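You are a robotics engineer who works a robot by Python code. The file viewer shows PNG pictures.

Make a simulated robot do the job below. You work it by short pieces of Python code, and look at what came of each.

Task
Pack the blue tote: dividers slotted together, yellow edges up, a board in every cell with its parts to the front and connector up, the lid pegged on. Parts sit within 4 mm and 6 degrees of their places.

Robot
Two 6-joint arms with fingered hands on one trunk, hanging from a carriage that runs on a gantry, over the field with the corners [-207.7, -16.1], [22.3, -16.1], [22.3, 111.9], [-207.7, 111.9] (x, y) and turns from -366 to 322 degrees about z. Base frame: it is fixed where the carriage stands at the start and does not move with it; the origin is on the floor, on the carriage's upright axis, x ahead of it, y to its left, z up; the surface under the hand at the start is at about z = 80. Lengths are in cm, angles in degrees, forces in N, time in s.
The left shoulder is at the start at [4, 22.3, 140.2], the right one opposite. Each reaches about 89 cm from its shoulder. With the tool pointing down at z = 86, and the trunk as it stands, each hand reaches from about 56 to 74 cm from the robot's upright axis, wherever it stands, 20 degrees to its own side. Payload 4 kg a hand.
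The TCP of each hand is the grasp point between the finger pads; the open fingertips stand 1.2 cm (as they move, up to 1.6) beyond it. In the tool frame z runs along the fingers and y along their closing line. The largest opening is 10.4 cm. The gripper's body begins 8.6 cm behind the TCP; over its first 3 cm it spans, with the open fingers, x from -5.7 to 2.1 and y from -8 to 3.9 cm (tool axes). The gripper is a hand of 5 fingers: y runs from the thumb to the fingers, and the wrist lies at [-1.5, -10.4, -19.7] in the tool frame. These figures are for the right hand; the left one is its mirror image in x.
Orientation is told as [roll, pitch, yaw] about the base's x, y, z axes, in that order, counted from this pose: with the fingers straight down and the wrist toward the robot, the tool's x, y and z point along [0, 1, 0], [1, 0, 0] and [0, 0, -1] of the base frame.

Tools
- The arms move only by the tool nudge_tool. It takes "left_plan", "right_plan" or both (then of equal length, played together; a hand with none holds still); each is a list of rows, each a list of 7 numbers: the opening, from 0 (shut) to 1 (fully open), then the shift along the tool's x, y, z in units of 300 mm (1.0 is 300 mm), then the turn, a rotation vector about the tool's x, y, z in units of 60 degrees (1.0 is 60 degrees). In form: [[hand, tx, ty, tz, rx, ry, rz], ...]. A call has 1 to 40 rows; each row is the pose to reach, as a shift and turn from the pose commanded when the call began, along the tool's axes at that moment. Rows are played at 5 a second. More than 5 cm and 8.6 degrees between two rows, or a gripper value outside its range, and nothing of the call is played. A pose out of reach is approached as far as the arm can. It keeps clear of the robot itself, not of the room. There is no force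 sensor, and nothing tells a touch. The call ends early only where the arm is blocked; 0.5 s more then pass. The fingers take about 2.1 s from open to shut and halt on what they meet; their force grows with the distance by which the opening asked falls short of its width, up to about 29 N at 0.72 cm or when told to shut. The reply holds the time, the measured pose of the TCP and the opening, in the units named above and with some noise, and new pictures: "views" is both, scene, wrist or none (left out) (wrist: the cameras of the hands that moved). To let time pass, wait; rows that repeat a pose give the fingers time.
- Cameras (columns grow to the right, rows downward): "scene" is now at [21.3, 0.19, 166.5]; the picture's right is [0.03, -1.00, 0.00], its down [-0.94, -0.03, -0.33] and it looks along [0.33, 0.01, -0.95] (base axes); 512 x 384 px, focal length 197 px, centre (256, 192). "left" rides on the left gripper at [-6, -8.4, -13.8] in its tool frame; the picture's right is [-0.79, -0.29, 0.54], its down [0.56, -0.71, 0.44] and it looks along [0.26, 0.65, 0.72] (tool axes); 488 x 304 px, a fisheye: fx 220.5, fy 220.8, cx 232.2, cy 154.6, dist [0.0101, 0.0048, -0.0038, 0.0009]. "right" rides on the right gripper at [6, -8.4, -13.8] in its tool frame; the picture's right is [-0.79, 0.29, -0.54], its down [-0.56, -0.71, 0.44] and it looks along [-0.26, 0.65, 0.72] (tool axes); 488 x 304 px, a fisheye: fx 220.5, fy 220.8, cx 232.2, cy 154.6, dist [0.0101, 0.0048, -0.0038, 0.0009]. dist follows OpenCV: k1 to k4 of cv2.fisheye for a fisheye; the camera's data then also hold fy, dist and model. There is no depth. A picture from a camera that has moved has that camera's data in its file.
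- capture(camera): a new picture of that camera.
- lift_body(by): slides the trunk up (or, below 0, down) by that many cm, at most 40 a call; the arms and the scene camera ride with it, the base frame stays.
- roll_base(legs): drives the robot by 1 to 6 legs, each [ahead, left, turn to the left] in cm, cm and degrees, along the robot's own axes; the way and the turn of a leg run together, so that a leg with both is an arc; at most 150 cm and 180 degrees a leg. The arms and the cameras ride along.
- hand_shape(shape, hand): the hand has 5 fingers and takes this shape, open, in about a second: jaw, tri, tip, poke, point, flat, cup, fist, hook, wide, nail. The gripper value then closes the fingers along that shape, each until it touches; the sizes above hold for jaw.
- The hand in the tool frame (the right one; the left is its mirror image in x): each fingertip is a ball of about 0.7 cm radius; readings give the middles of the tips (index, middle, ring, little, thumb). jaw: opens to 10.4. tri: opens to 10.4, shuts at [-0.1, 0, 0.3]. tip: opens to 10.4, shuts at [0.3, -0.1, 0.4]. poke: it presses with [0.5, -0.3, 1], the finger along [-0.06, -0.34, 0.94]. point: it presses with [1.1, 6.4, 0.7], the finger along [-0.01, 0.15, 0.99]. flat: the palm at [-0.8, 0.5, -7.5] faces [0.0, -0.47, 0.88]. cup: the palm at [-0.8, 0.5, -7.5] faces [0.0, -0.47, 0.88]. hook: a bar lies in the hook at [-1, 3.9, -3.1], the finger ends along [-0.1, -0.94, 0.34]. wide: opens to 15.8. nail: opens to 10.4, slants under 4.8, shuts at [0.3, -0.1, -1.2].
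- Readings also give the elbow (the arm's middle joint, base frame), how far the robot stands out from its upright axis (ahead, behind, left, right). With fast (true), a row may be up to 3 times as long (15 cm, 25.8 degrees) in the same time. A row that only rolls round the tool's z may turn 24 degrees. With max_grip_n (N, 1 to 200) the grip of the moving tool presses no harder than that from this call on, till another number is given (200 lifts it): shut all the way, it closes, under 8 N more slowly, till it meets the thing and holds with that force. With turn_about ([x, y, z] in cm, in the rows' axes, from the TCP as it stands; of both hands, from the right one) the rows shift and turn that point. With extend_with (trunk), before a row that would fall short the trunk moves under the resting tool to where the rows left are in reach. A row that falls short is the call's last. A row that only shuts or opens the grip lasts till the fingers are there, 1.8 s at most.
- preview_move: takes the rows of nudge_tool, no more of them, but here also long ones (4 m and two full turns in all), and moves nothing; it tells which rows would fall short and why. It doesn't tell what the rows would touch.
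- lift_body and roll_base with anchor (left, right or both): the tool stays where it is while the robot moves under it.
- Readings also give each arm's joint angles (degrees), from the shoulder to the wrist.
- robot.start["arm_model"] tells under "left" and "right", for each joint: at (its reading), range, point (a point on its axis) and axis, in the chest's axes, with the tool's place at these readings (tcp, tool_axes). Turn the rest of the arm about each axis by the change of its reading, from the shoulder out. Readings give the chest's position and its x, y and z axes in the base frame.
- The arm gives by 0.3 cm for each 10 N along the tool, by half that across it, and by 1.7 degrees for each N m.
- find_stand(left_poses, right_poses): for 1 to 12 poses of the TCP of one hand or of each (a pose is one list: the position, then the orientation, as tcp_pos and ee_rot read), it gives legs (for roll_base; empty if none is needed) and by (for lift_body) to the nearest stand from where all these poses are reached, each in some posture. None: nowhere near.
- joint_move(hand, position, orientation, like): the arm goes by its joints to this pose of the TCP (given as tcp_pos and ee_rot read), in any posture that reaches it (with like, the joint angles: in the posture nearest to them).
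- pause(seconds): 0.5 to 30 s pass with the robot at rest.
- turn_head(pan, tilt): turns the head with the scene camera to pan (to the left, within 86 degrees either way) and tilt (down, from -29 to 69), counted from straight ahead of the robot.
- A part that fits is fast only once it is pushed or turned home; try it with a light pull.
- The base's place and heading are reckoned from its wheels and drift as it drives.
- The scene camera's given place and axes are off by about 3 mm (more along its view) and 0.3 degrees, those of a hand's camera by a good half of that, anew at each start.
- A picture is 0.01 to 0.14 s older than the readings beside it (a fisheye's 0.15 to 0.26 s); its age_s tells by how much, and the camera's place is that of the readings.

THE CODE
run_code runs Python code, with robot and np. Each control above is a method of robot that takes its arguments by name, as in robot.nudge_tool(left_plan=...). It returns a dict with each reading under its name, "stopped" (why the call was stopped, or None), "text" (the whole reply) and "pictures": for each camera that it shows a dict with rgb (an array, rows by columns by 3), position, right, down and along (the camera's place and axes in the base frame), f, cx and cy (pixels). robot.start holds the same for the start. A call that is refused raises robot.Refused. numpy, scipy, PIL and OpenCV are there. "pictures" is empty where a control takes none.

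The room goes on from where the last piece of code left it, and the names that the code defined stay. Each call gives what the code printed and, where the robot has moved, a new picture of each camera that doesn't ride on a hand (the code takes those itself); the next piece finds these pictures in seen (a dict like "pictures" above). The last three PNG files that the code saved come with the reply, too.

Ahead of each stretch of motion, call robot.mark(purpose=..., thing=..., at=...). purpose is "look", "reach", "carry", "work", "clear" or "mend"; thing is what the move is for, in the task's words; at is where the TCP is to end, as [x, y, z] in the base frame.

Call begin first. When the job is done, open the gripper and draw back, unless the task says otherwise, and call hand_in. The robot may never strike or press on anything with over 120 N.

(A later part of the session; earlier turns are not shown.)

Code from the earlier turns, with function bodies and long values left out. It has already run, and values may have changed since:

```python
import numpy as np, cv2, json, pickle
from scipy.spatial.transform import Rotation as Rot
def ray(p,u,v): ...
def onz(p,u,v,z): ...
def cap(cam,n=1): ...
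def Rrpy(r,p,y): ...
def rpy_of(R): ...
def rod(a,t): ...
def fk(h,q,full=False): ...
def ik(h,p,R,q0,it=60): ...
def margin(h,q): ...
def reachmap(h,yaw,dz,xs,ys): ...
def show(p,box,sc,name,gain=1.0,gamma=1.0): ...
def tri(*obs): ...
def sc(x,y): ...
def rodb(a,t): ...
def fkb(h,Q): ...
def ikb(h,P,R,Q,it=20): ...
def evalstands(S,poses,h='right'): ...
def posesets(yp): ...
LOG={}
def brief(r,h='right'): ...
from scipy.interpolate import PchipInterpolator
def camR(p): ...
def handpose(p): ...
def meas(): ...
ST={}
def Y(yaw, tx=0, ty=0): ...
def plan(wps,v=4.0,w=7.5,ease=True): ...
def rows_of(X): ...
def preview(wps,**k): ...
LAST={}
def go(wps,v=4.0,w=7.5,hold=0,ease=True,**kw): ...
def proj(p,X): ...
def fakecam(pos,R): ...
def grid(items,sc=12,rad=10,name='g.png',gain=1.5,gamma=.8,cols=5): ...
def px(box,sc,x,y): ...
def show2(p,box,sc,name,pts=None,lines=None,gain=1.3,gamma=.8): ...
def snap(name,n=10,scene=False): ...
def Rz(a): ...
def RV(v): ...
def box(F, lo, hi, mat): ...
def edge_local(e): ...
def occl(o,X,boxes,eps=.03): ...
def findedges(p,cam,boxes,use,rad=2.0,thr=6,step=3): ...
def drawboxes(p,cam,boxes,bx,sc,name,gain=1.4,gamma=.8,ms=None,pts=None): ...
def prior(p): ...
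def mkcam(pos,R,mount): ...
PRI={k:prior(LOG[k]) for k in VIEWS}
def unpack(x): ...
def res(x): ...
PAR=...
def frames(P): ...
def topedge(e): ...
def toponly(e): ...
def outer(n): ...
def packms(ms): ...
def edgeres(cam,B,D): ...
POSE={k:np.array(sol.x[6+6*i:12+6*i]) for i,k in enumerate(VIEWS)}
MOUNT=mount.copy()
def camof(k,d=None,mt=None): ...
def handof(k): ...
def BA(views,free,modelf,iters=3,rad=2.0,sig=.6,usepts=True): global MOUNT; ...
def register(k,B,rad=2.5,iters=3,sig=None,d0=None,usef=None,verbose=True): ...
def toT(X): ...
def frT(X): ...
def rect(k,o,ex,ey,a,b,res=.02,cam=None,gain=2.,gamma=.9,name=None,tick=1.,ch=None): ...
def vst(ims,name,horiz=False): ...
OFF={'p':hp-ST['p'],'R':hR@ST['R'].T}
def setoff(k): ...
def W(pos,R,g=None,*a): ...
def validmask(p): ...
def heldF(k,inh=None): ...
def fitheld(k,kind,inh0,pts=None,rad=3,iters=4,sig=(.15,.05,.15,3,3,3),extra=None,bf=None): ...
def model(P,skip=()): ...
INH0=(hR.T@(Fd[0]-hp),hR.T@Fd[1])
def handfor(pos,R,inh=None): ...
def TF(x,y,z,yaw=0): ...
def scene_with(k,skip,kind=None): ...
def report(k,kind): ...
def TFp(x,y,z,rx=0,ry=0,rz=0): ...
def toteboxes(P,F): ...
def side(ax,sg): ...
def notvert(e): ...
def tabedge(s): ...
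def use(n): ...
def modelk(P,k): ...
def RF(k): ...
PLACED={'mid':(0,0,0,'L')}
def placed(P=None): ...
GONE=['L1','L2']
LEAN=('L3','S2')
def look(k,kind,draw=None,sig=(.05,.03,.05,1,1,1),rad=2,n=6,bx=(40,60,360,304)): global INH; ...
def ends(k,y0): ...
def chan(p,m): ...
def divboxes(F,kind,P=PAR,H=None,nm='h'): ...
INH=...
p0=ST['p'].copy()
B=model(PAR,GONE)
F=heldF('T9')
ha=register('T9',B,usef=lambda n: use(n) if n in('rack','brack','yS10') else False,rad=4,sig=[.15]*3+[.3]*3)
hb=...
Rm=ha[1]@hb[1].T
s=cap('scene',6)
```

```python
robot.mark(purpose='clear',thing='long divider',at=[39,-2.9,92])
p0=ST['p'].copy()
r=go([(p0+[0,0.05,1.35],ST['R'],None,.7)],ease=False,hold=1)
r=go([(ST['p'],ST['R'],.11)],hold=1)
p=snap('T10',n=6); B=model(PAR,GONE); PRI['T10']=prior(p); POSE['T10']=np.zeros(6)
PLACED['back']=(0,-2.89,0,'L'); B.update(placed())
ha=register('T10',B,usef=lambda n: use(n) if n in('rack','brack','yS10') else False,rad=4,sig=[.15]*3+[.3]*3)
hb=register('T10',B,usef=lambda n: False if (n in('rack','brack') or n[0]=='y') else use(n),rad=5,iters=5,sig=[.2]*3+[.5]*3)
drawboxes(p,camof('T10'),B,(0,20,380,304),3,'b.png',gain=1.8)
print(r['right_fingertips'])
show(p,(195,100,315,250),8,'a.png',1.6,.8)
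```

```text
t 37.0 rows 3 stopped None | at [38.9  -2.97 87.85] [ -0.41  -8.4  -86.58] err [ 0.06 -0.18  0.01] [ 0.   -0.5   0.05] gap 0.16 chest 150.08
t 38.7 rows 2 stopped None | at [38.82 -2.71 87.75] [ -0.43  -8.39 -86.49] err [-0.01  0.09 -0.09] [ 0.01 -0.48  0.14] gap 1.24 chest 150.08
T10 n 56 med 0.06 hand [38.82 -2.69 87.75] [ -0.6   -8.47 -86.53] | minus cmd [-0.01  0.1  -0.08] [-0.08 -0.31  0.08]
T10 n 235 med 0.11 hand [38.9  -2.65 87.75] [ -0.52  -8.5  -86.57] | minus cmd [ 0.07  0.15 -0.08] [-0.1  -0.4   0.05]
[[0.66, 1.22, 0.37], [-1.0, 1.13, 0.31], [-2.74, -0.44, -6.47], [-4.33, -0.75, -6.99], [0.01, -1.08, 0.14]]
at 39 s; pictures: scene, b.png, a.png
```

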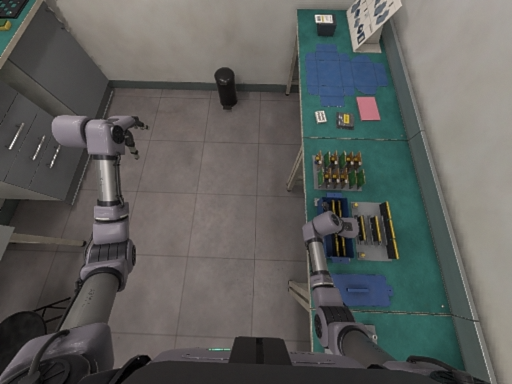

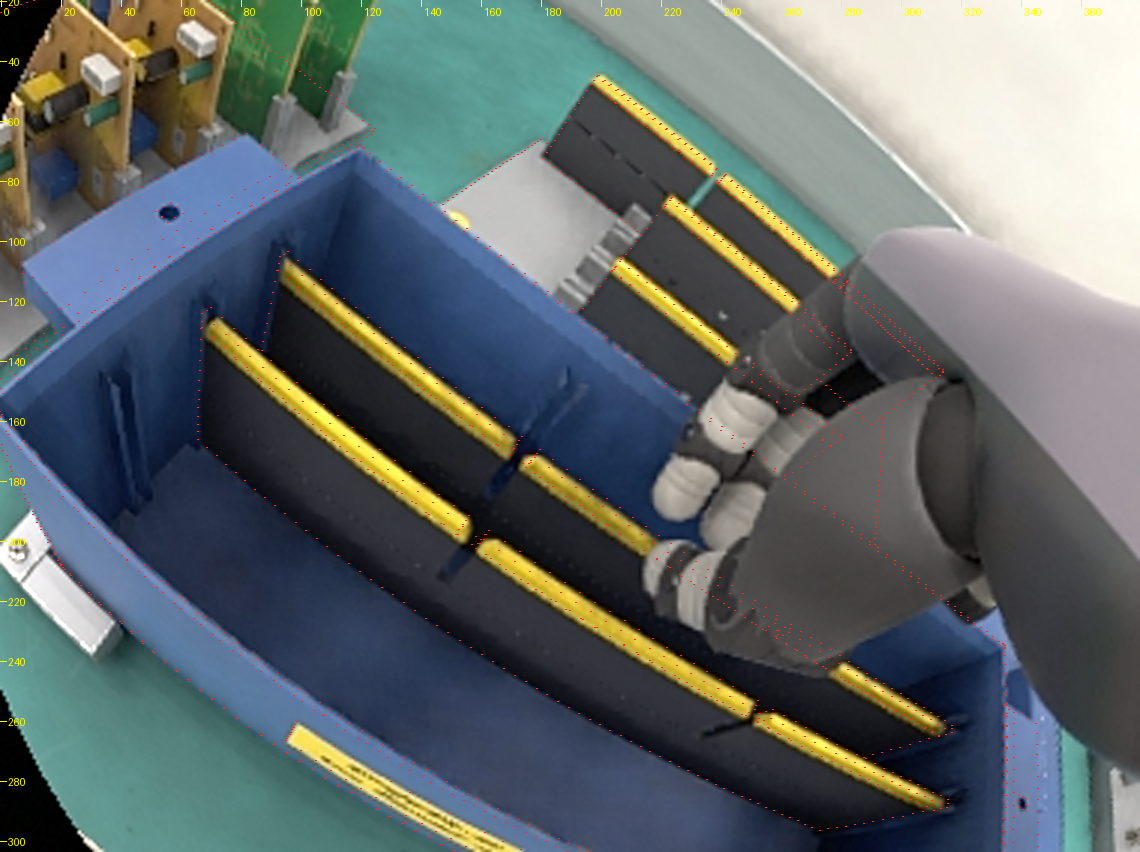

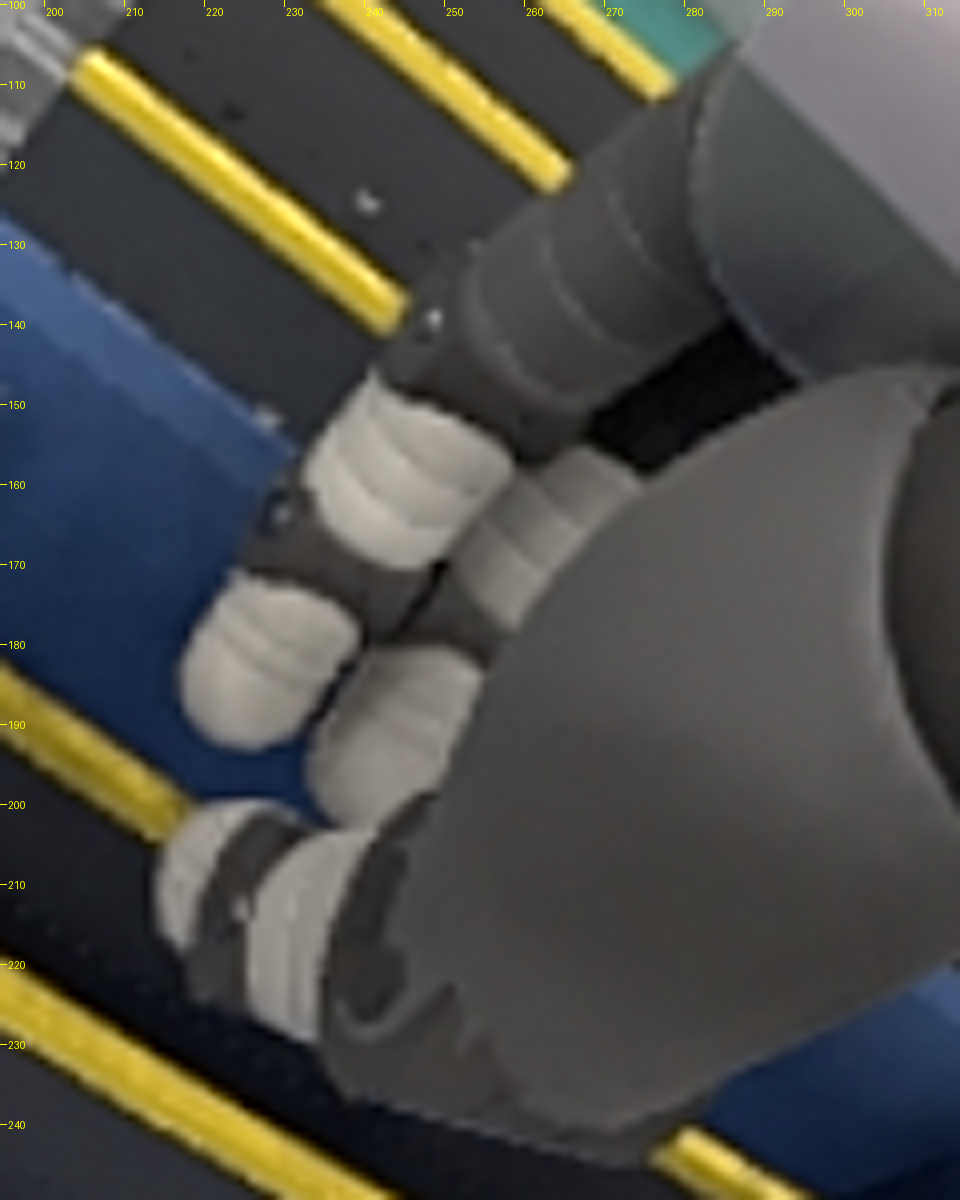

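```python
camT=mkcam(np.zeros(3),np.eye(3),MOUNT)
def onx(u,v,x): o,d=ray(camT,u,v); return o+d*(x-o[0])/d[0]
for nm,(u,v),xs in(('DIP',(229.5,163.5),(1.2,1.5,1.8)),('PIP',(248.5,139),(1.5,1.8,2.1)),('thumbIP',(224.5,213),(.5,.8,1.1,1.4)),('idx tip',(225.5,184.5),(.66,)),('mid tip',(241,196),(-1.0,)),('th tip',(222.5,209.5),(0,))):
    print(nm,[onx(u,v,x).round(2).tolist() for x in xs])
print('tips proj',proj(camT,LOG['T10']['tips'][[0,1,4]]))
ims=[show(LOG[k],(180,90,330,300),4,None,1.6,.8) for k in('A1_r','W1')]+[show(LOG['G3'],(180,90,330,300),4,None,1.6,.8)]
vst(ims,'a.png',True)
# the left hand seen from the head and from its own camera is the mirror image
show(LOG['A0_s'],(95,105,165,175),12,'b.png',1.3,.9)
```

```text
DIP [[1.2, 2.63, -0.46], [1.5, 1.95, -1.28], [1.8, 1.27, -2.1]]
PIP [[1.5, 3.41, -3.13], [1.8, 2.64, -3.83], [2.1, 1.86, -4.53]]
thumbIP [[0.5, -1.89, -1.27], [0.8, -2.24, -1.95], [1.1, -2.59, -2.62], [1.4, -2.94, -3.3]]
idx tip [[0.66, 1.04, 0.07]]
mid tip [[-1.0, 0.96, 0.13]]
th tip [[0.0, -0.83, 0.44]]
tips proj [[224.23 184.03]
 [240.31 194.95]
 [223.35 211.27]]
at 39 s; pictures: a.png, b.png
```

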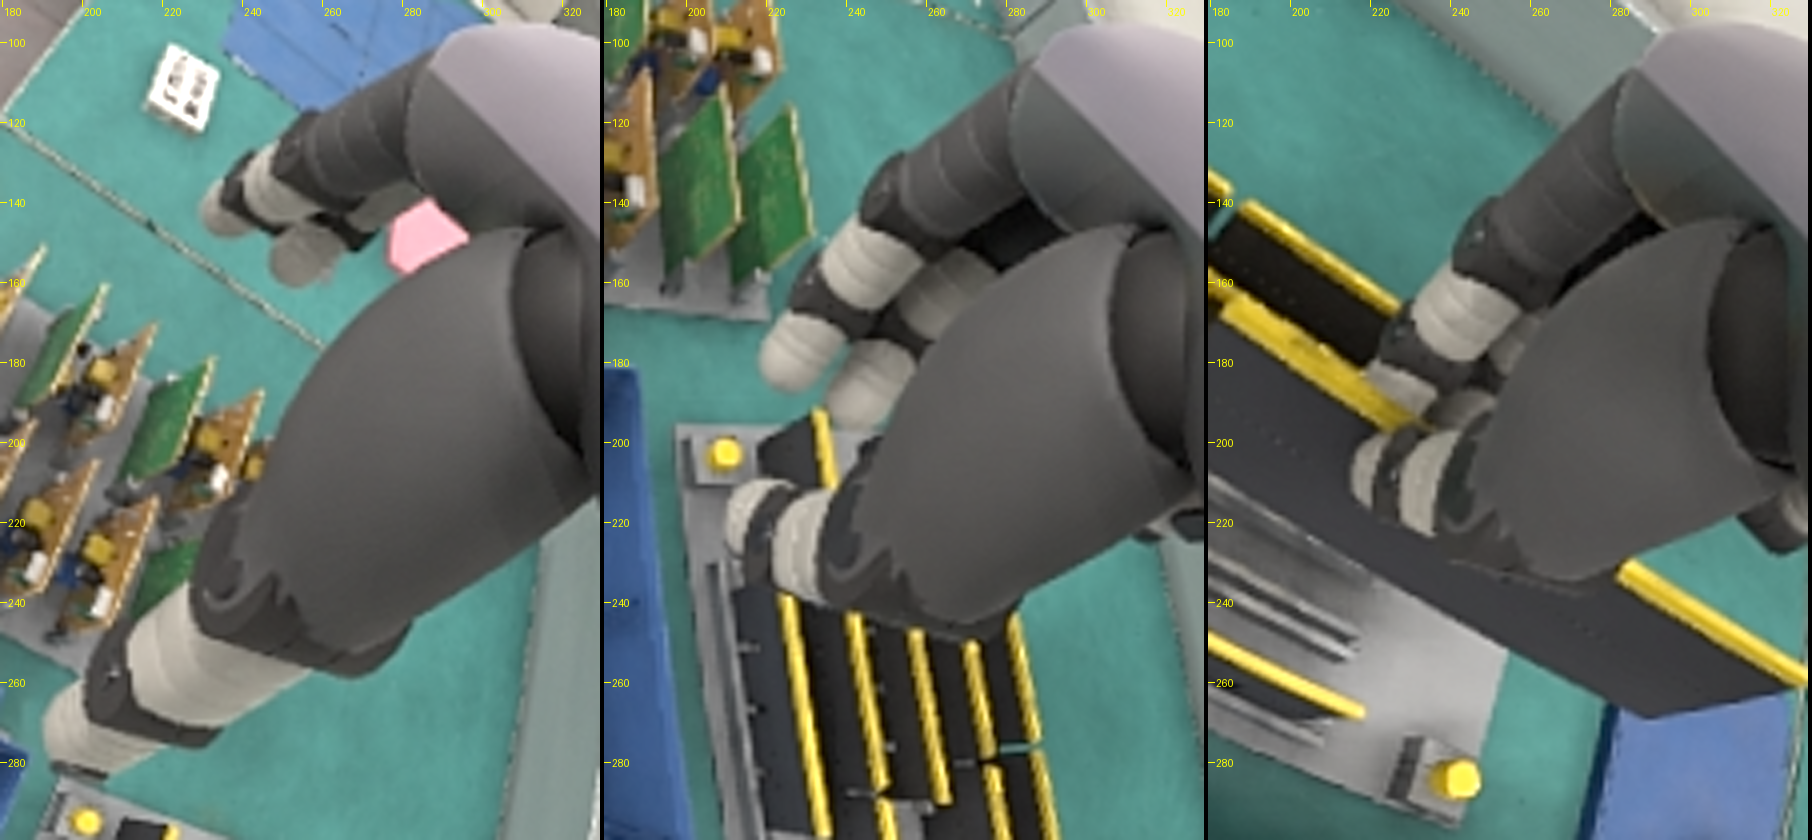

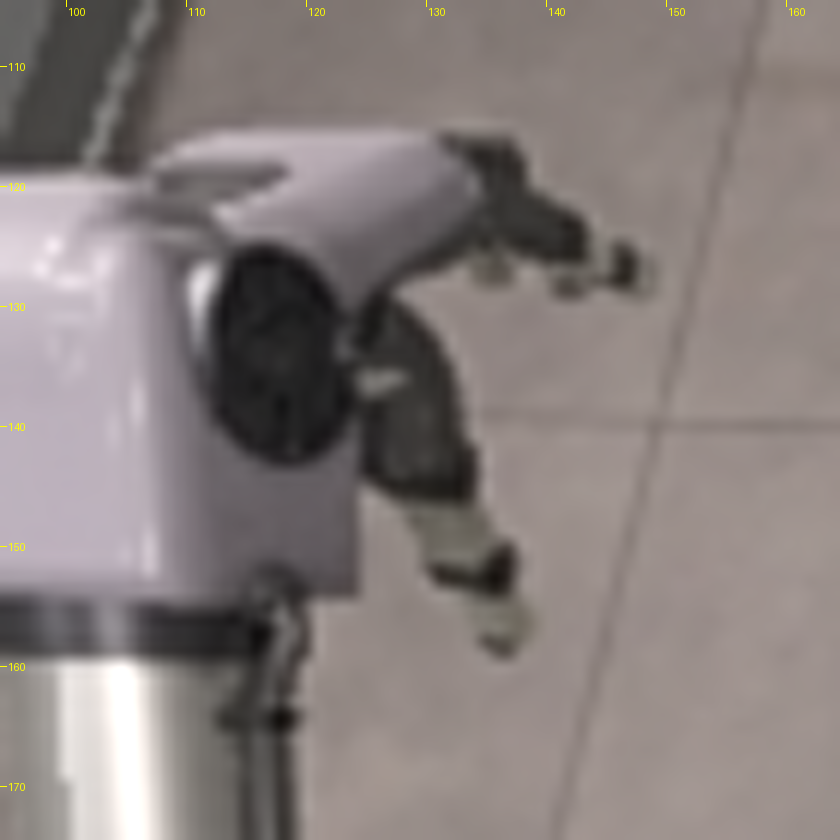

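```python
_plan=plan
def plan(wps,v=4.0,w=7.5,ease=True):
    """as before, but the opening steps at the start of the leg that names it"""
    P=[ST['p']];RVs=[np.zeros(3)];G=[ST['g']];V=[]
    for wp in wps:
        P.append(np.array(wp[0],float))
        rv=Rot.from_matrix(ST['R'].T@wp[1]).as_rotvec(); a=np.linalg.norm(rv)
        if a>1e-6:
            alt=rv*(1-2*np.pi/a)
            if np.linalg.norm(alt-RVs[-1])<np.linalg.norm(rv-RVs[-1]): rv=alt
        RVs.append(rv); G.append(G[-1] if wp[2] is None else wp[2]); V.append(wp[3] if len(wp)>3 else v)
    P=np.array(P);RVs=np.array(RVs);G=np.array(G)
    d=[max(np.linalg.norm(P[i+1]-P[i])/V[i],np.degrees(np.linalg.norm(RVs[i+1]-RVs[i]))/w,.3) for i in range(len(V))]
    t=np.r_[0,np.cumsum(d)]
    f=PchipInterpolator(t,np.c_[P,RVs],axis=0)
    n=max(1,int(np.ceil(t[-1]-.15+(1 if ease and t[-1]>1.5 else 0))))
    while True:
        s=np.arange(0,n+1)/n
        if ease and n>=3:
            vel=np.ones(n); vel[0]=.55; vel[-1]=.45; s=np.r_[0,np.cumsum(vel)]/vel.sum()
        X=f(s*t[-1])
        dp=np.linalg.norm(np.diff(X[:,:3],axis=0),axis=1).max()
        Rs=Rot.from_rotvec(X[:,3:6]); da=np.degrees((Rs[:-1].inv()*Rs[1:]).magnitude()).max()
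        if dp<4.9 and da<8.45: break
        n+=1
    g=G[np.clip(np.searchsorted(t,s*t[-1]-1e-9),0,len(G)-1)]
    return np.c_[X,g][1:]
OFF['p']=np.array([0,-.15,-.05]); OFF['R']=RV([-.1,-.1,.1])
Fd=RF('L3'); Fd=(Fd[0]+[0,-.3,0],Fd[1]@RV([3,0,0]))
gp,gR=handfor(*Fd,inh=(np.array([.1,-.03,-.7]),INH0[1]@RV([0,0,-2.5]))); print(gp,rpy_of(gR))
robot.mark(purpose='reach',thing='long divider',at=list(map(float,gp)))
p0=ST['p'].copy()
r=go([(p0+[0,0.2,3.2],ST['R'],None,2.5),W([39,-9,92],gR,.17),W(gp+[0,2,5.2],gR),W(gp+[0,0,2.6],gR,None,3),W(gp,gR,None,2)],hold=2)
def rackreg(k,n=6):
    p=snap(k,n=n); B=model(PAR,GONE); register(k,B,usef=lambda n: False if n[1:3] in LEAN else use(n),sig=[.15]*3+[.3]*3,rad=3); setoff(k); return p
p=rackreg('G7'); hp,hR=handof('G7'); INH=(hR.T@(Fd[0]-hp),hR.T@Fd[1]); print(INH[0])
GONE=['L1','L2','L3']
INH=fitheld('G7','L',INH,rad=4,sig=(.1,.2,.05,3,.3,.5),extra=model(PAR,GONE)); print(INH[0],Rot.from_matrix(INH0[1].T@INH[1]).as_euler('xyz',degrees=True),r['right_fingertips'])
B=model(PAR,GONE); B.update(divboxes(heldF('G7'),'L')); drawboxes(p,camof('G7'),B,(40,60,360,304),4,'b.png')
```

```text
[ 38.92 -25.71  85.92] [  0.14   2.81 -87.56]
t 41.3 rows 13 stopped None | at [ 38.92 -25.48  85.61] [  0.38   2.91 -87.53] err [ 0.    0.08 -0.36] [ 0.01 -0.34  0.12] gap 1.88 chest 150.08
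G7 n 62 med 0.03 hand [ 38.88 -25.46  85.85] [  0.18   2.88 -87.54] | minus cmd [-0.04  0.1  -0.13] [-0.03 -0.14  0.11]
[ 0.13  0.22 -0.79]
held: n 177 med 0.13 d [ 0.07 -0.05  0.08  0.95  0.01 -0.12] +- [0.03 0.02 0.03 0.16 0.14 0.09]
[ 0.2   0.29 -0.87] [ 0.88  0.05 -2.64] [[0.7, 1.61, 0.42], [-0.98, 1.62, 0.38], [-2.63, -0.66, -5.54], [-4.14, -1.03, -6.18], [-0.03, -1.79, 0.24]]
at 41 s; pictures: scene, b.png
```

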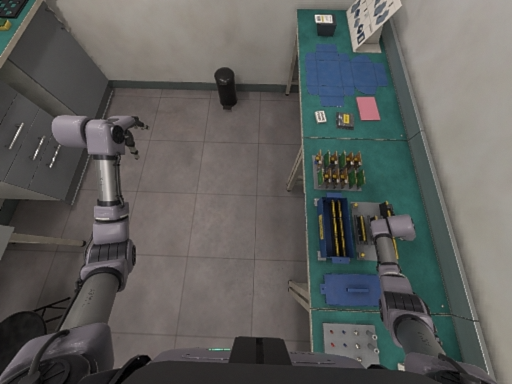

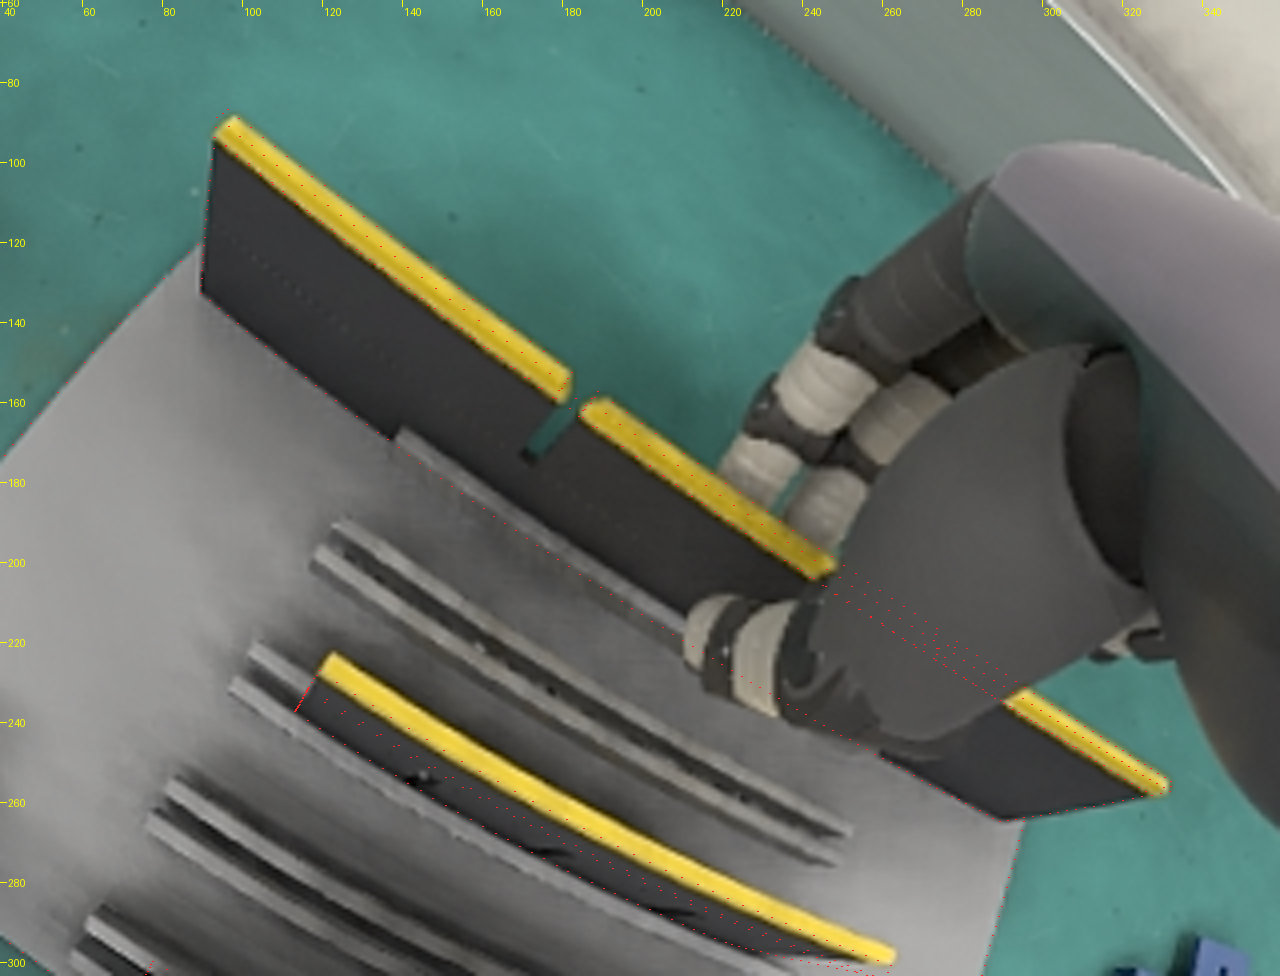

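```python
r=go([(ST['p']+[0.07,-.27,.05],ST['R'],0.0)],hold=3,max_grip_n=22)
print(r['right_fingertips'])
robot.mark(purpose='carry',thing='long divider',at=[39,2.9,88])
p0=ST['p'].copy()
INH=(np.array([.12,0,-.8]),INH0[1]@RV([4,0,-3]))
OFF['p']=np.array([0.05,-.1,-.15]); OFF['R']=RV([-.2,-.1,-.05])
tp,tR=handfor(*TF(0,2.85,96.3))
r=go([(p0+[0,-.1,2.5],ST['R'],None,1.5),(p0+[0,0.5,8.2],ST['R'],None,3),W((p0+tp)/2*[1,1,0]+[0,0,96.3],tR),W(tp,tR)],v=3.8,hold=2)
look('T11','L',draw='b.png',sig=(.1,.08,.1,3,2,2),rad=5)
```

```text
t 42.6 rows 4 stopped None | at [ 39.02 -25.91  85.79] [  0.3    2.93 -87.58] err [ 0.04 -0.08 -0.24] [ 0.02 -0.26  0.07] gap 0.01 chest 150.08
[[0.69, 0.5, 0.43], [-0.98, 0.36, 0.38], [-2.64, -0.65, -5.65], [-4.23, -1.03, -6.3], [0.03, -0.88, 0.31]]
t 45.8 rows 14 stopped None | at [39.    2.77 95.28] [ -0.02  -3.97 -87.19] err [ 0.11 -0.09 -0.38] [ 0.02 -0.16 -0.02] gap 0.01 chest 150.08
T11 n 256 med 0.09 hand [39.14  2.9  95.35] [ -0.31  -4.15 -87.31] | minus cmd [ 0.25  0.03 -0.31] [-0.18  0.13 -0.16]
held: n 170 med 0.11 d [-0.01  0.15  0.1  -2.04 -0.08 -1.22] +- [0.03 0.02 0.03 0.22 0.15 0.1 ]
top mid [ 0.19  3.16 96.24]  bot + [13.08  2.65 90.18]  bot - [-12.73   3.25  90.24]  rot [-2.02  0.13 -1.33]
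inh [ 0.12 -0.18 -0.91] [ 1.96  0.08 -4.22]
at 46 s; pictures: scene, b.png
```

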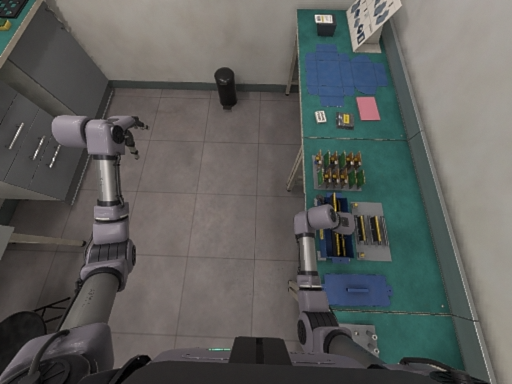

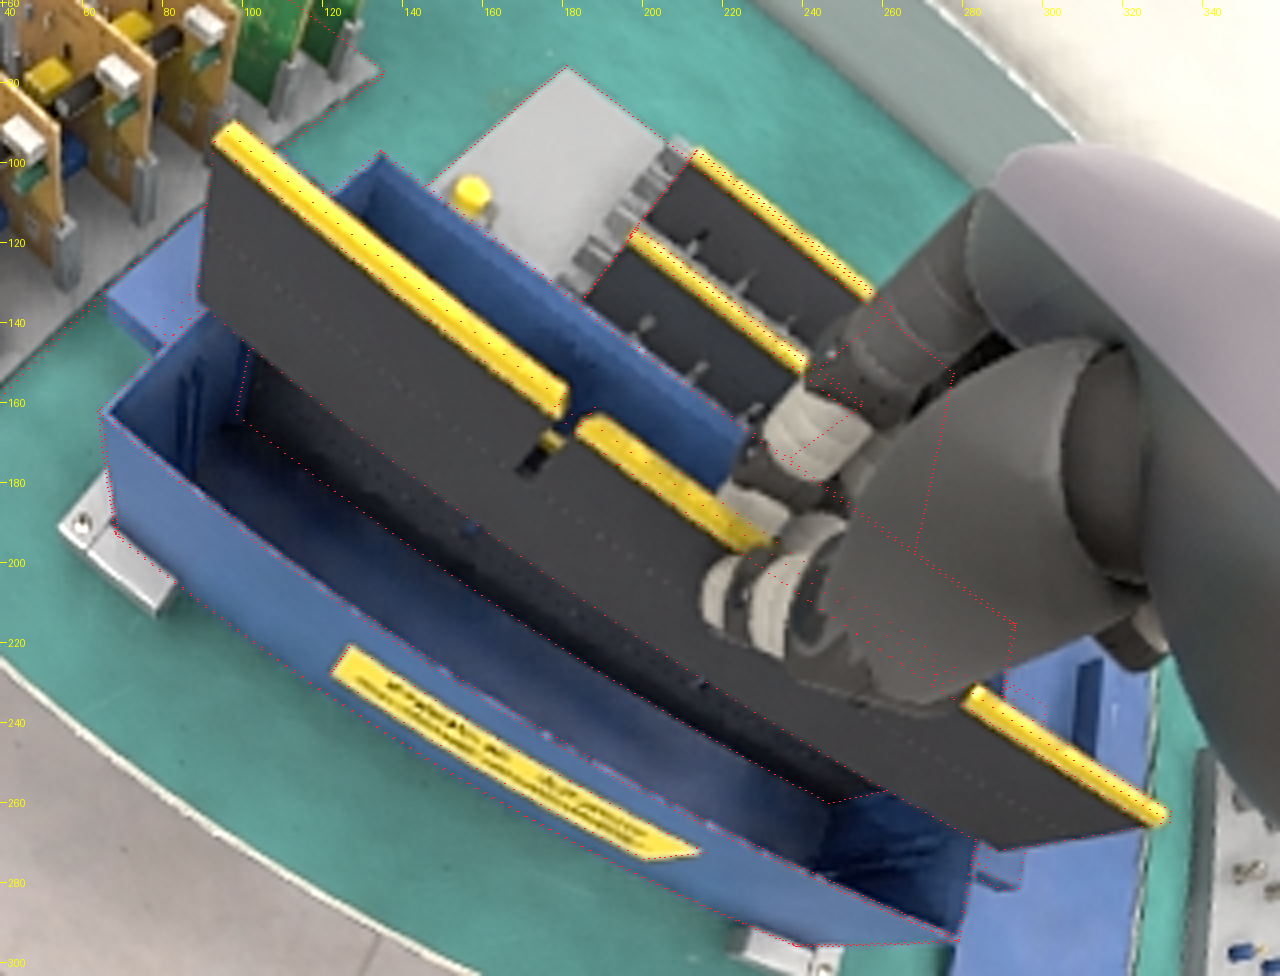

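```python
OFF['p']=np.array([0.1,-.0,-.25]); OFF['R']=RV([-.1,0,-.05])
w1=W(*handfor(*TF(0,2.87,95.5))); w2=W(*handfor(*TF(0,2.87,94.1)))
r=go([(w1[0],w1[1],None,.8),(w2[0],w2[1],None,.6)],w=3,hold=2,ease=False)
look('T12','L',draw='b.png')
ends('T12',2.88)
```

```text
t 47.1 rows 6 stopped None | at [38.93  2.36 93.39] [  0.08  -2.09 -85.86] err [ 0.07 -0.27 -0.06] [-0.03 -0.12  0.09] gap 0.01 chest 150.08
T12 n 273 med 0.10 hand [39.03  2.52 93.38] [ -0.18  -2.3  -86.01] | minus cmd [ 0.17 -0.11 -0.06] [-0.26  0.12 -0.07]
held: n 158 med 0.07 d [ 0.01  0.01  0.01  0.32  0.01 -0.07] +- [0.02 0.02 0.03 0.29 0.14 0.09]
top mid [ 0.08  2.76 94.29]  bot + [12.98  2.76 88.23]  bot - [-12.85   2.8   88.29]  rot [ 0.16  0.13 -0.09]
inh [ 0.13 -0.18 -0.92] [ 2.28  0.1  -4.29]
at 47 s; pictures: scene, b.png, a.png
```

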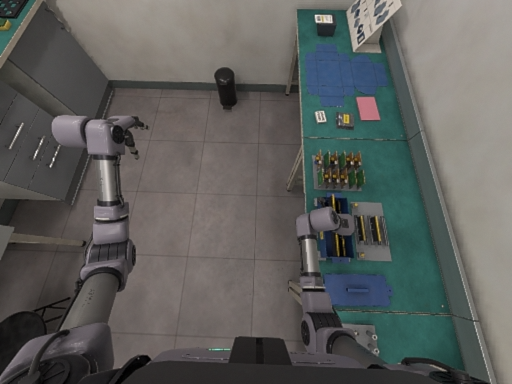

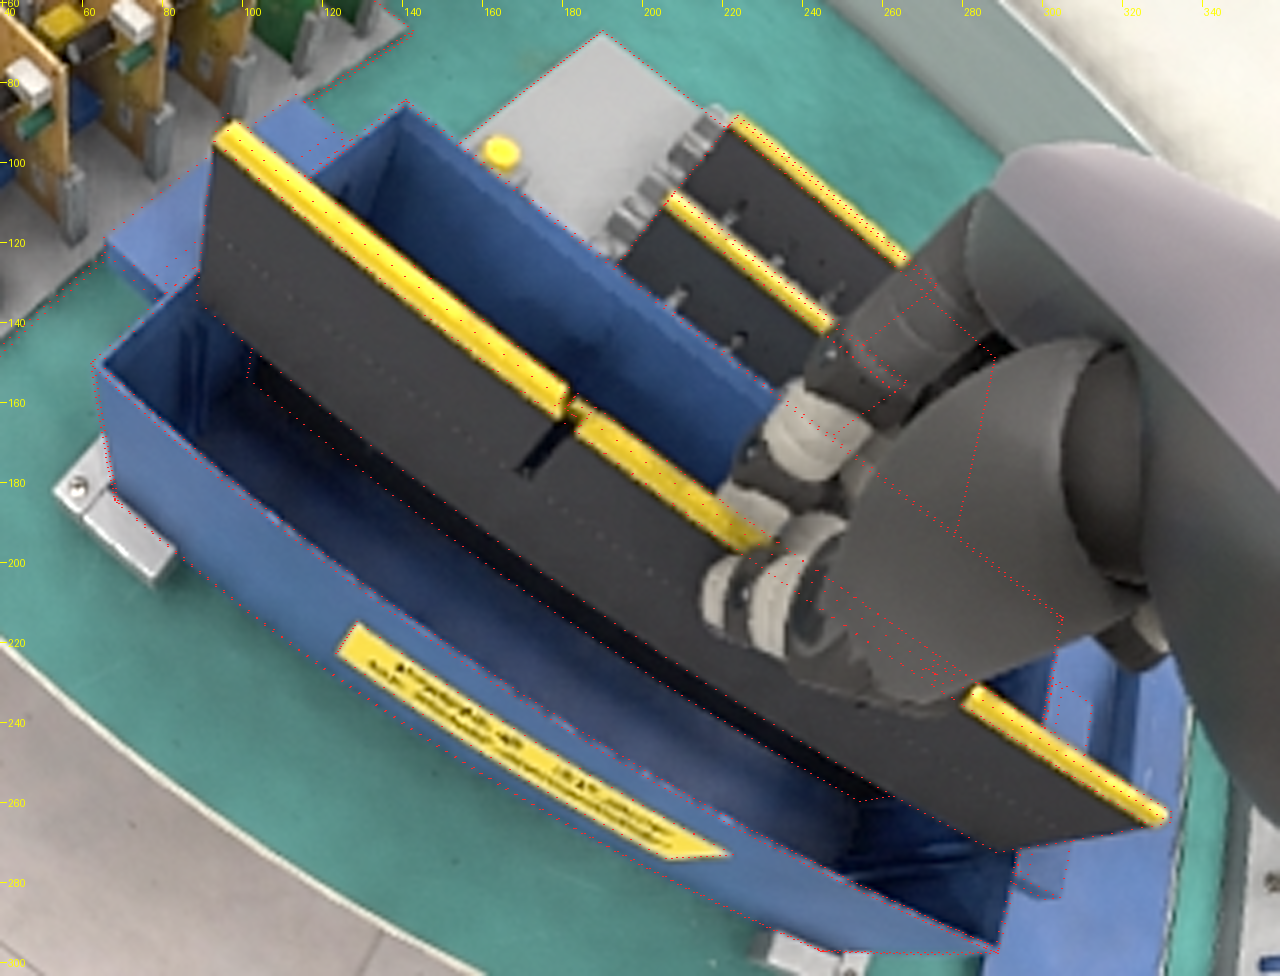

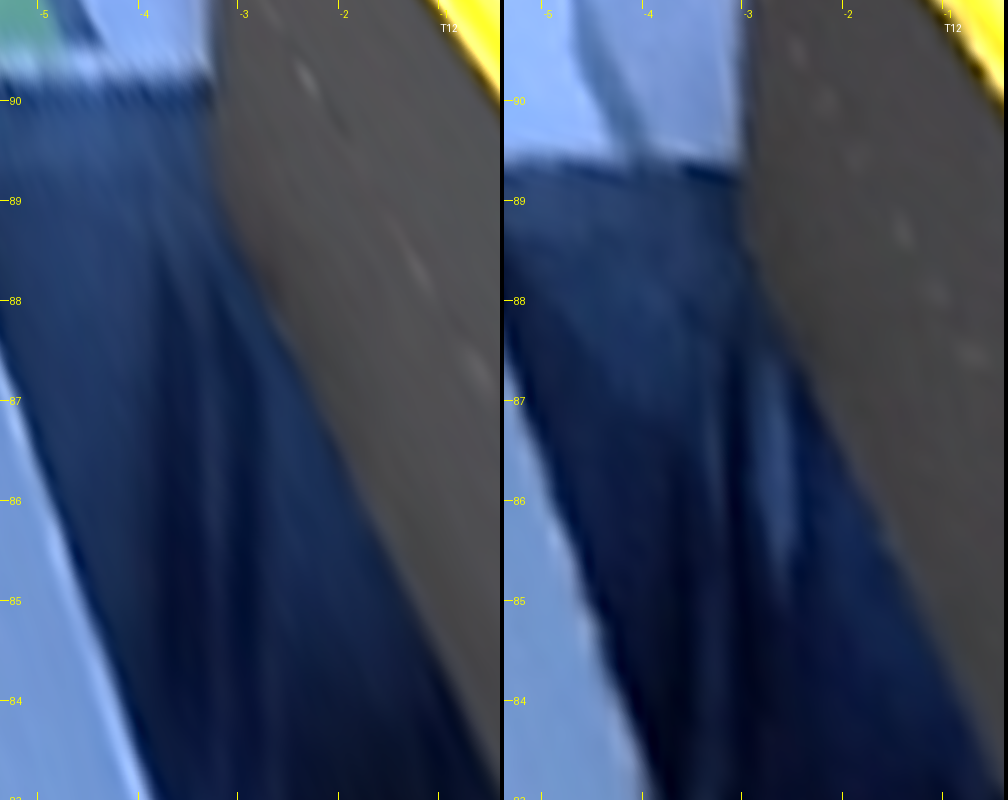

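```python
p0=ST['p'].copy()
r=go([(p0+[-0.05,.05,-1.9],ST['R'],None,.5)],hold=1,ease=False)
look('T13','L',draw='b.png',rad=2,sig=(.05,.03,.05,.7,3,1))
```

```text
t 48.2 rows 5 stopped None | at [38.77  2.52 91.55] [  0.07  -2.14 -85.8 ] err [-0.04 -0.17  0.  ] [-0.09 -0.11  0.15] gap 0.01 chest 150.08
T13 n 304 med 0.09 hand [38.95  2.56 91.92] [ -0.1   -2.31 -85.98] | minus cmd [ 0.14 -0.12  0.38] [-0.27  0.05 -0.03]
held: n 208 med 0.14 d [-0.03  0.01 -0.    1.65 -0.81  0.13] +- [0.02 0.02 0.02 0.13 0.14 0.1 ]
top mid [-0.04  2.78 92.83]  bot + [12.95  2.99 86.97]  bot - [-12.87   2.96  86.63]  rot [ 1.8  -0.75  0.06]
inh [ 0.09 -0.16 -0.92] [ 3.93 -0.71 -4.21]
at 48 s; pictures: scene, b.png
```

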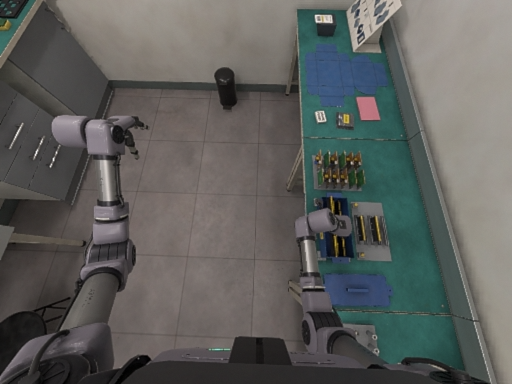

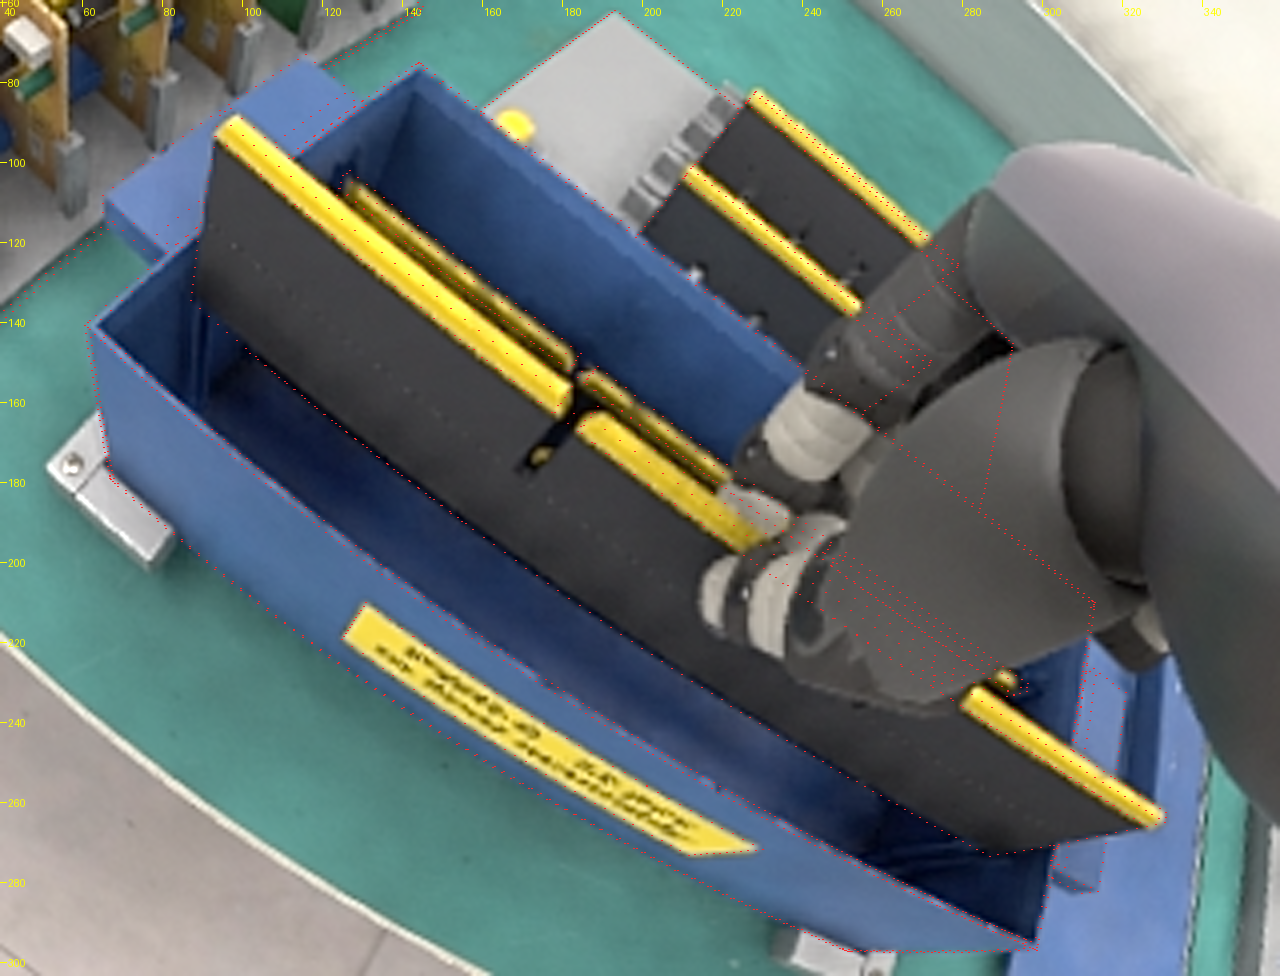

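```python
LAST['r']=robot.pause(seconds=.5)
look('T14','L',draw='b.png',rad=3,sig=(.05,.03,.05,.7,3,1))
```

```text
T14 n 304 med 0.09 hand [38.91  2.6  91.54] [ -0.09  -2.3  -85.96] | minus cmd [ 0.1  -0.08 -0.01] [-0.26  0.04 -0.02]
held: n 199 med 0.06 d [ 0.02  0.    0.02 -1.8   0.74 -0.09] +- [0.02 0.02 0.02 0.12 0.16 0.11]
top mid [-0.05  2.85 92.47]  bot + [12.86  2.85 86.44]  bot - [-12.96   2.86  86.43]  rot [ 0.02 -0.01 -0.  ]
inh [ 0.12 -0.19 -0.94] [ 2.13  0.04 -4.26]
at 49 s; pictures: scene, b.png
```

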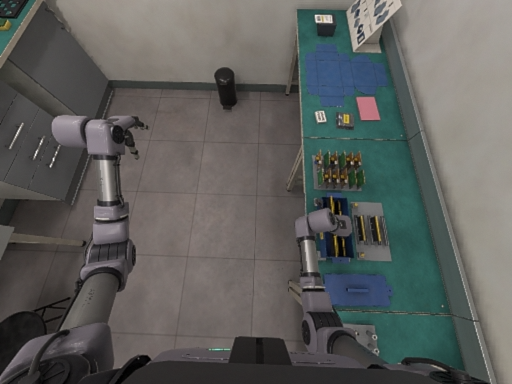

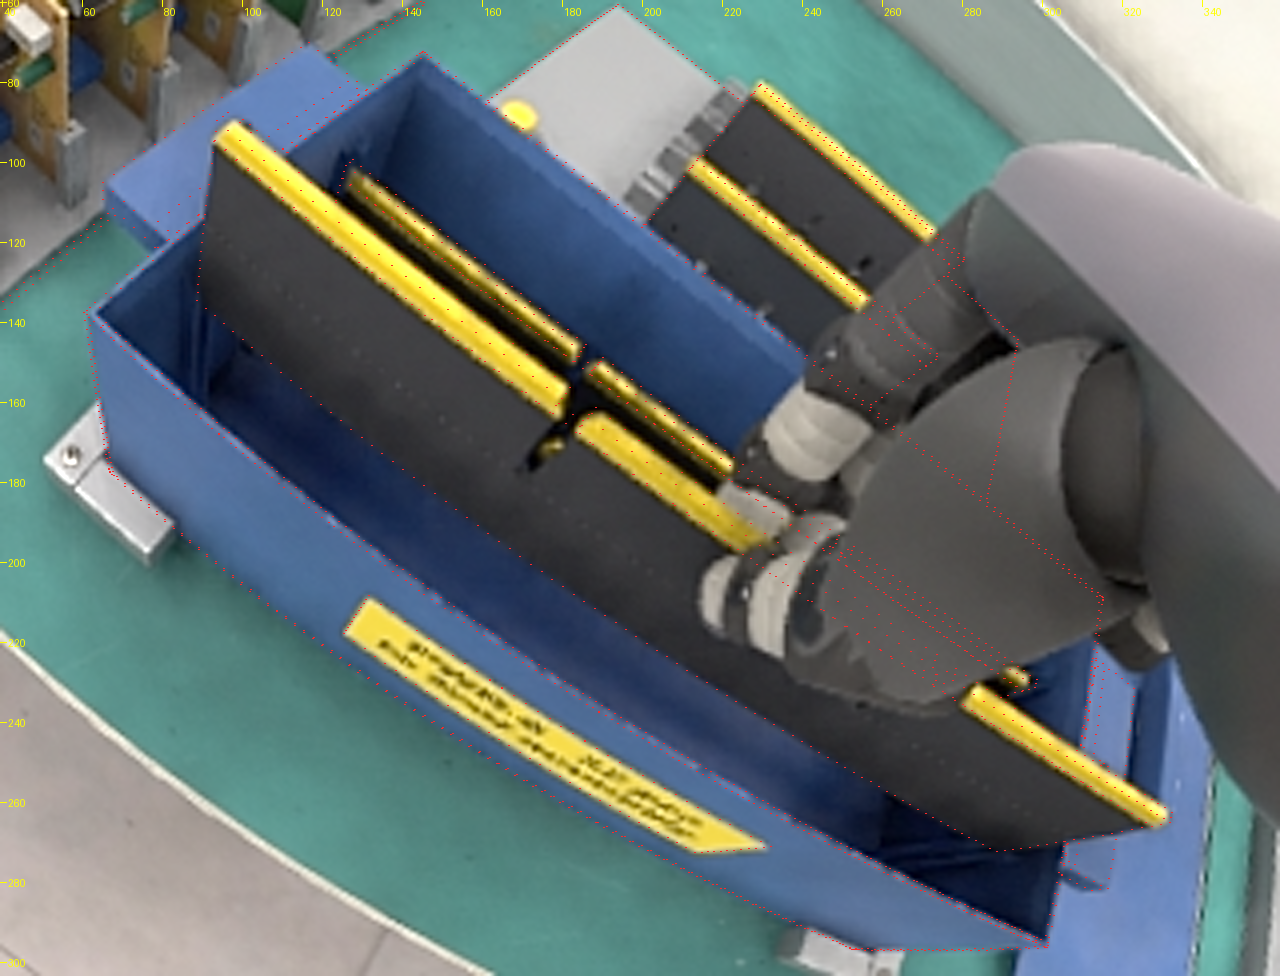

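```python
p0=ST['p'].copy()
r=go([(p0+[0.03,0,-3.65],ST['R'],None,1.1)],ease=False)
robot.mark(purpose='clear',thing='long divider',at=[39,2.6,91])
r=go([(ST['p'],ST['R'],.11)])
PLACED['front']=(0,2.86,0,'L')
p0=ST['p'].copy()
r=go([(p0+[0,-.3,3.0],ST['R'],None,2.5),(p0+[0,-4,5.0],ST['R'],.17)],hold=2)
p=snap('T15',n=6); B=model(PAR,GONE); B.update(placed())
register('T15',B,usef=lambda n: False if (n[1:3] in LEAN or n[1:2]=='P') else use(n),rad=3)
def fitplaced(k,names):
    out={}
    for n in names:
        x,y,yaw,kind=PLACED[n]; F=(frT([x,y,86.7]),Rz(PAR['tyaw']+yaw)); hp,hR=handof(k)
        ex_={a:b for a,b in B.items() if not a[1:].startswith('P'+n)}
        inh=fitheld(k,kind,(hR.T@(F[0]-hp),hR.T@F[1]),rad=3,sig=(.2,.07,.3,.5,1,.3),extra=ex_,bf=lambda F:{a:b for a,b in divboxes(F,kind).items()})
        G=heldF(k,inh); print(n,toT(G[0]),Rot.from_matrix(F[1].T@G[1]).as_euler('xyz',degrees=True))
fitplaced('T15',['front','mid','back'])
drawboxes(p,camof('T15'),B,(0,60,360,304),4,'b.png',gain=1.8)
```

```text
t 49.9 rows 4 stopped None | at [38.8   2.47 87.67] [  0.17  -2.23 -85.75] err [-0.04 -0.21 -0.22] [-0.17 -0.22  0.21] gap 0.01 chest 150.08
t 51.4 rows 1 stopped None | at [38.79  2.44 87.69] [  0.17  -2.23 -85.77] err [-0.05 -0.24 -0.21] [-0.17 -0.22  0.18] gap 1.42 chest 150.08
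t 52.8 rows 6 stopped None | at [38.8  -1.46 92.61] [ -0.03  -2.09 -85.86] err [-0.04 -0.14 -0.29] [-0.04 -0.01  0.09] gap 1.95 chest 150.08
T15 n 304 med 0.11 hand [38.91 -1.33 92.67] [ -0.03  -2.29 -86.01] | minus cmd [ 0.07 -0.01 -0.23] [-0.24 -0.02 -0.06]
held: n 154 med 0.16 d [-0.03 -0.07 -0.4  -0.52  0.38 -0.09] +- [0.04 0.02 0.08 0.47 0.59 0.15]
front [-0.02  2.79 86.3 ] [-0.52  0.38 -0.09]
held: n 160 med 0.21 d [-0.12 -0.07 -0.21 -0.27 -0.28  0.03] +- [0.03 0.02 0.06 0.47 0.32 0.13]
mid [-0.13 -0.06 86.49] [-0.27 -0.28  0.03]
held: n 108 med 0.15 d [-0.01 -0.12 -0.36 -0.23  0.51 -0.22] +- [0.04 0.03 0.06 0.47 0.31 0.16]
back [-0.   -3.01 86.34] [-0.23  0.51 -0.22]
at 53 s; pictures: scene, b.png
```

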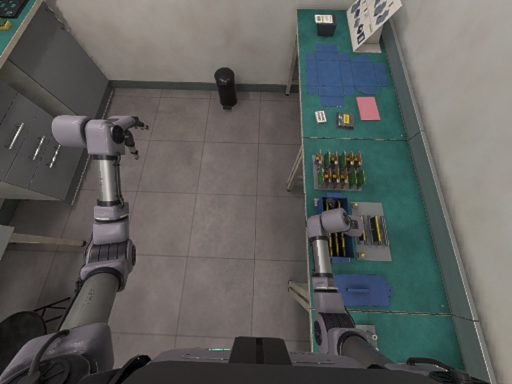

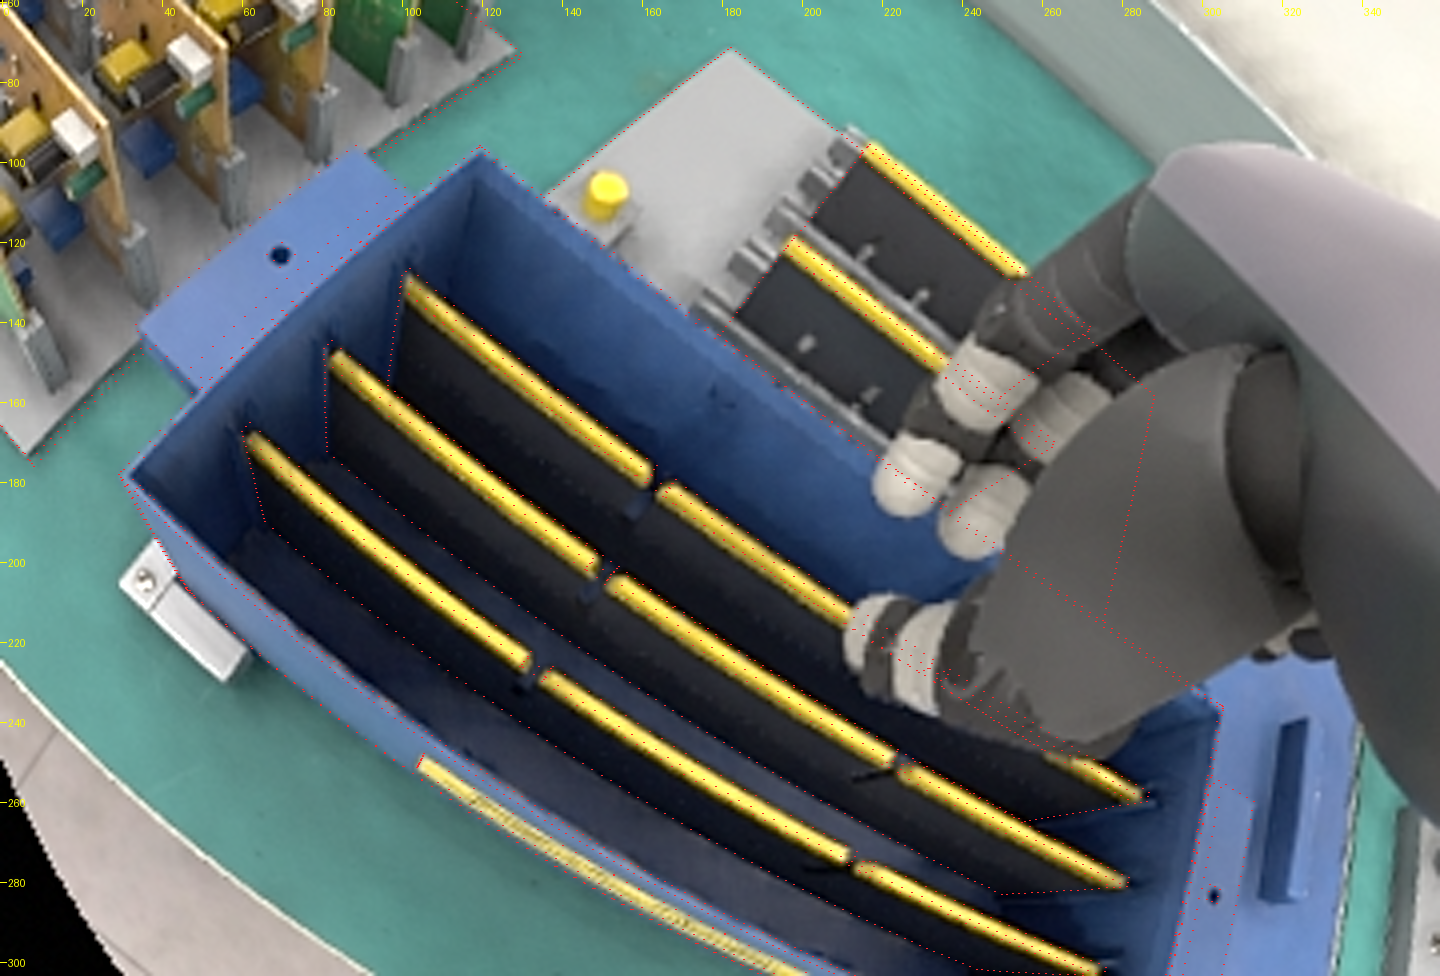

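```python
FT=frames(PAR)[0]; ex,ey,ez=FT[1].T
ims=[]
for y in(2.86,0,-2.9):
    im,I,s,t=rect('T15',frT([0,y+.0,0]),ex,ez,(-7,7),(83,88),res=.012,gain=2.5,gamma=.7); ims.append(im)
    yl=(I[...,0]+I[...,1])/2-I[...,2]; row=yl[(t>86.0)&(t<86.6)].mean(0)
    for x0 in(-4.4,4.4):
        m=np.abs(s-x0)<.7; w=np.clip(np.percentile(row[m],80)*.7-row[m],0,None); print(y,round((w*s[m]).sum()/w.sum(),2) if w.sum()>0 else None,end='; ')
    print()
vst(ims,'a.png')
im,I,s,t=rect('G4',[PAR['rx'],PAR['ry']-.2,0],[1,0,0],[0,0,1],(-7,7),(80,88),res=.012,gain=2.5,gamma=.7,name='b.png')
```

```text
2.86 -4.4; 2.86 4.43; 
0 -4.54; 0 4.33; 
-2.9 -4.85; -2.9 4.52;
at 53 s; pictures: a.png, b.png
```

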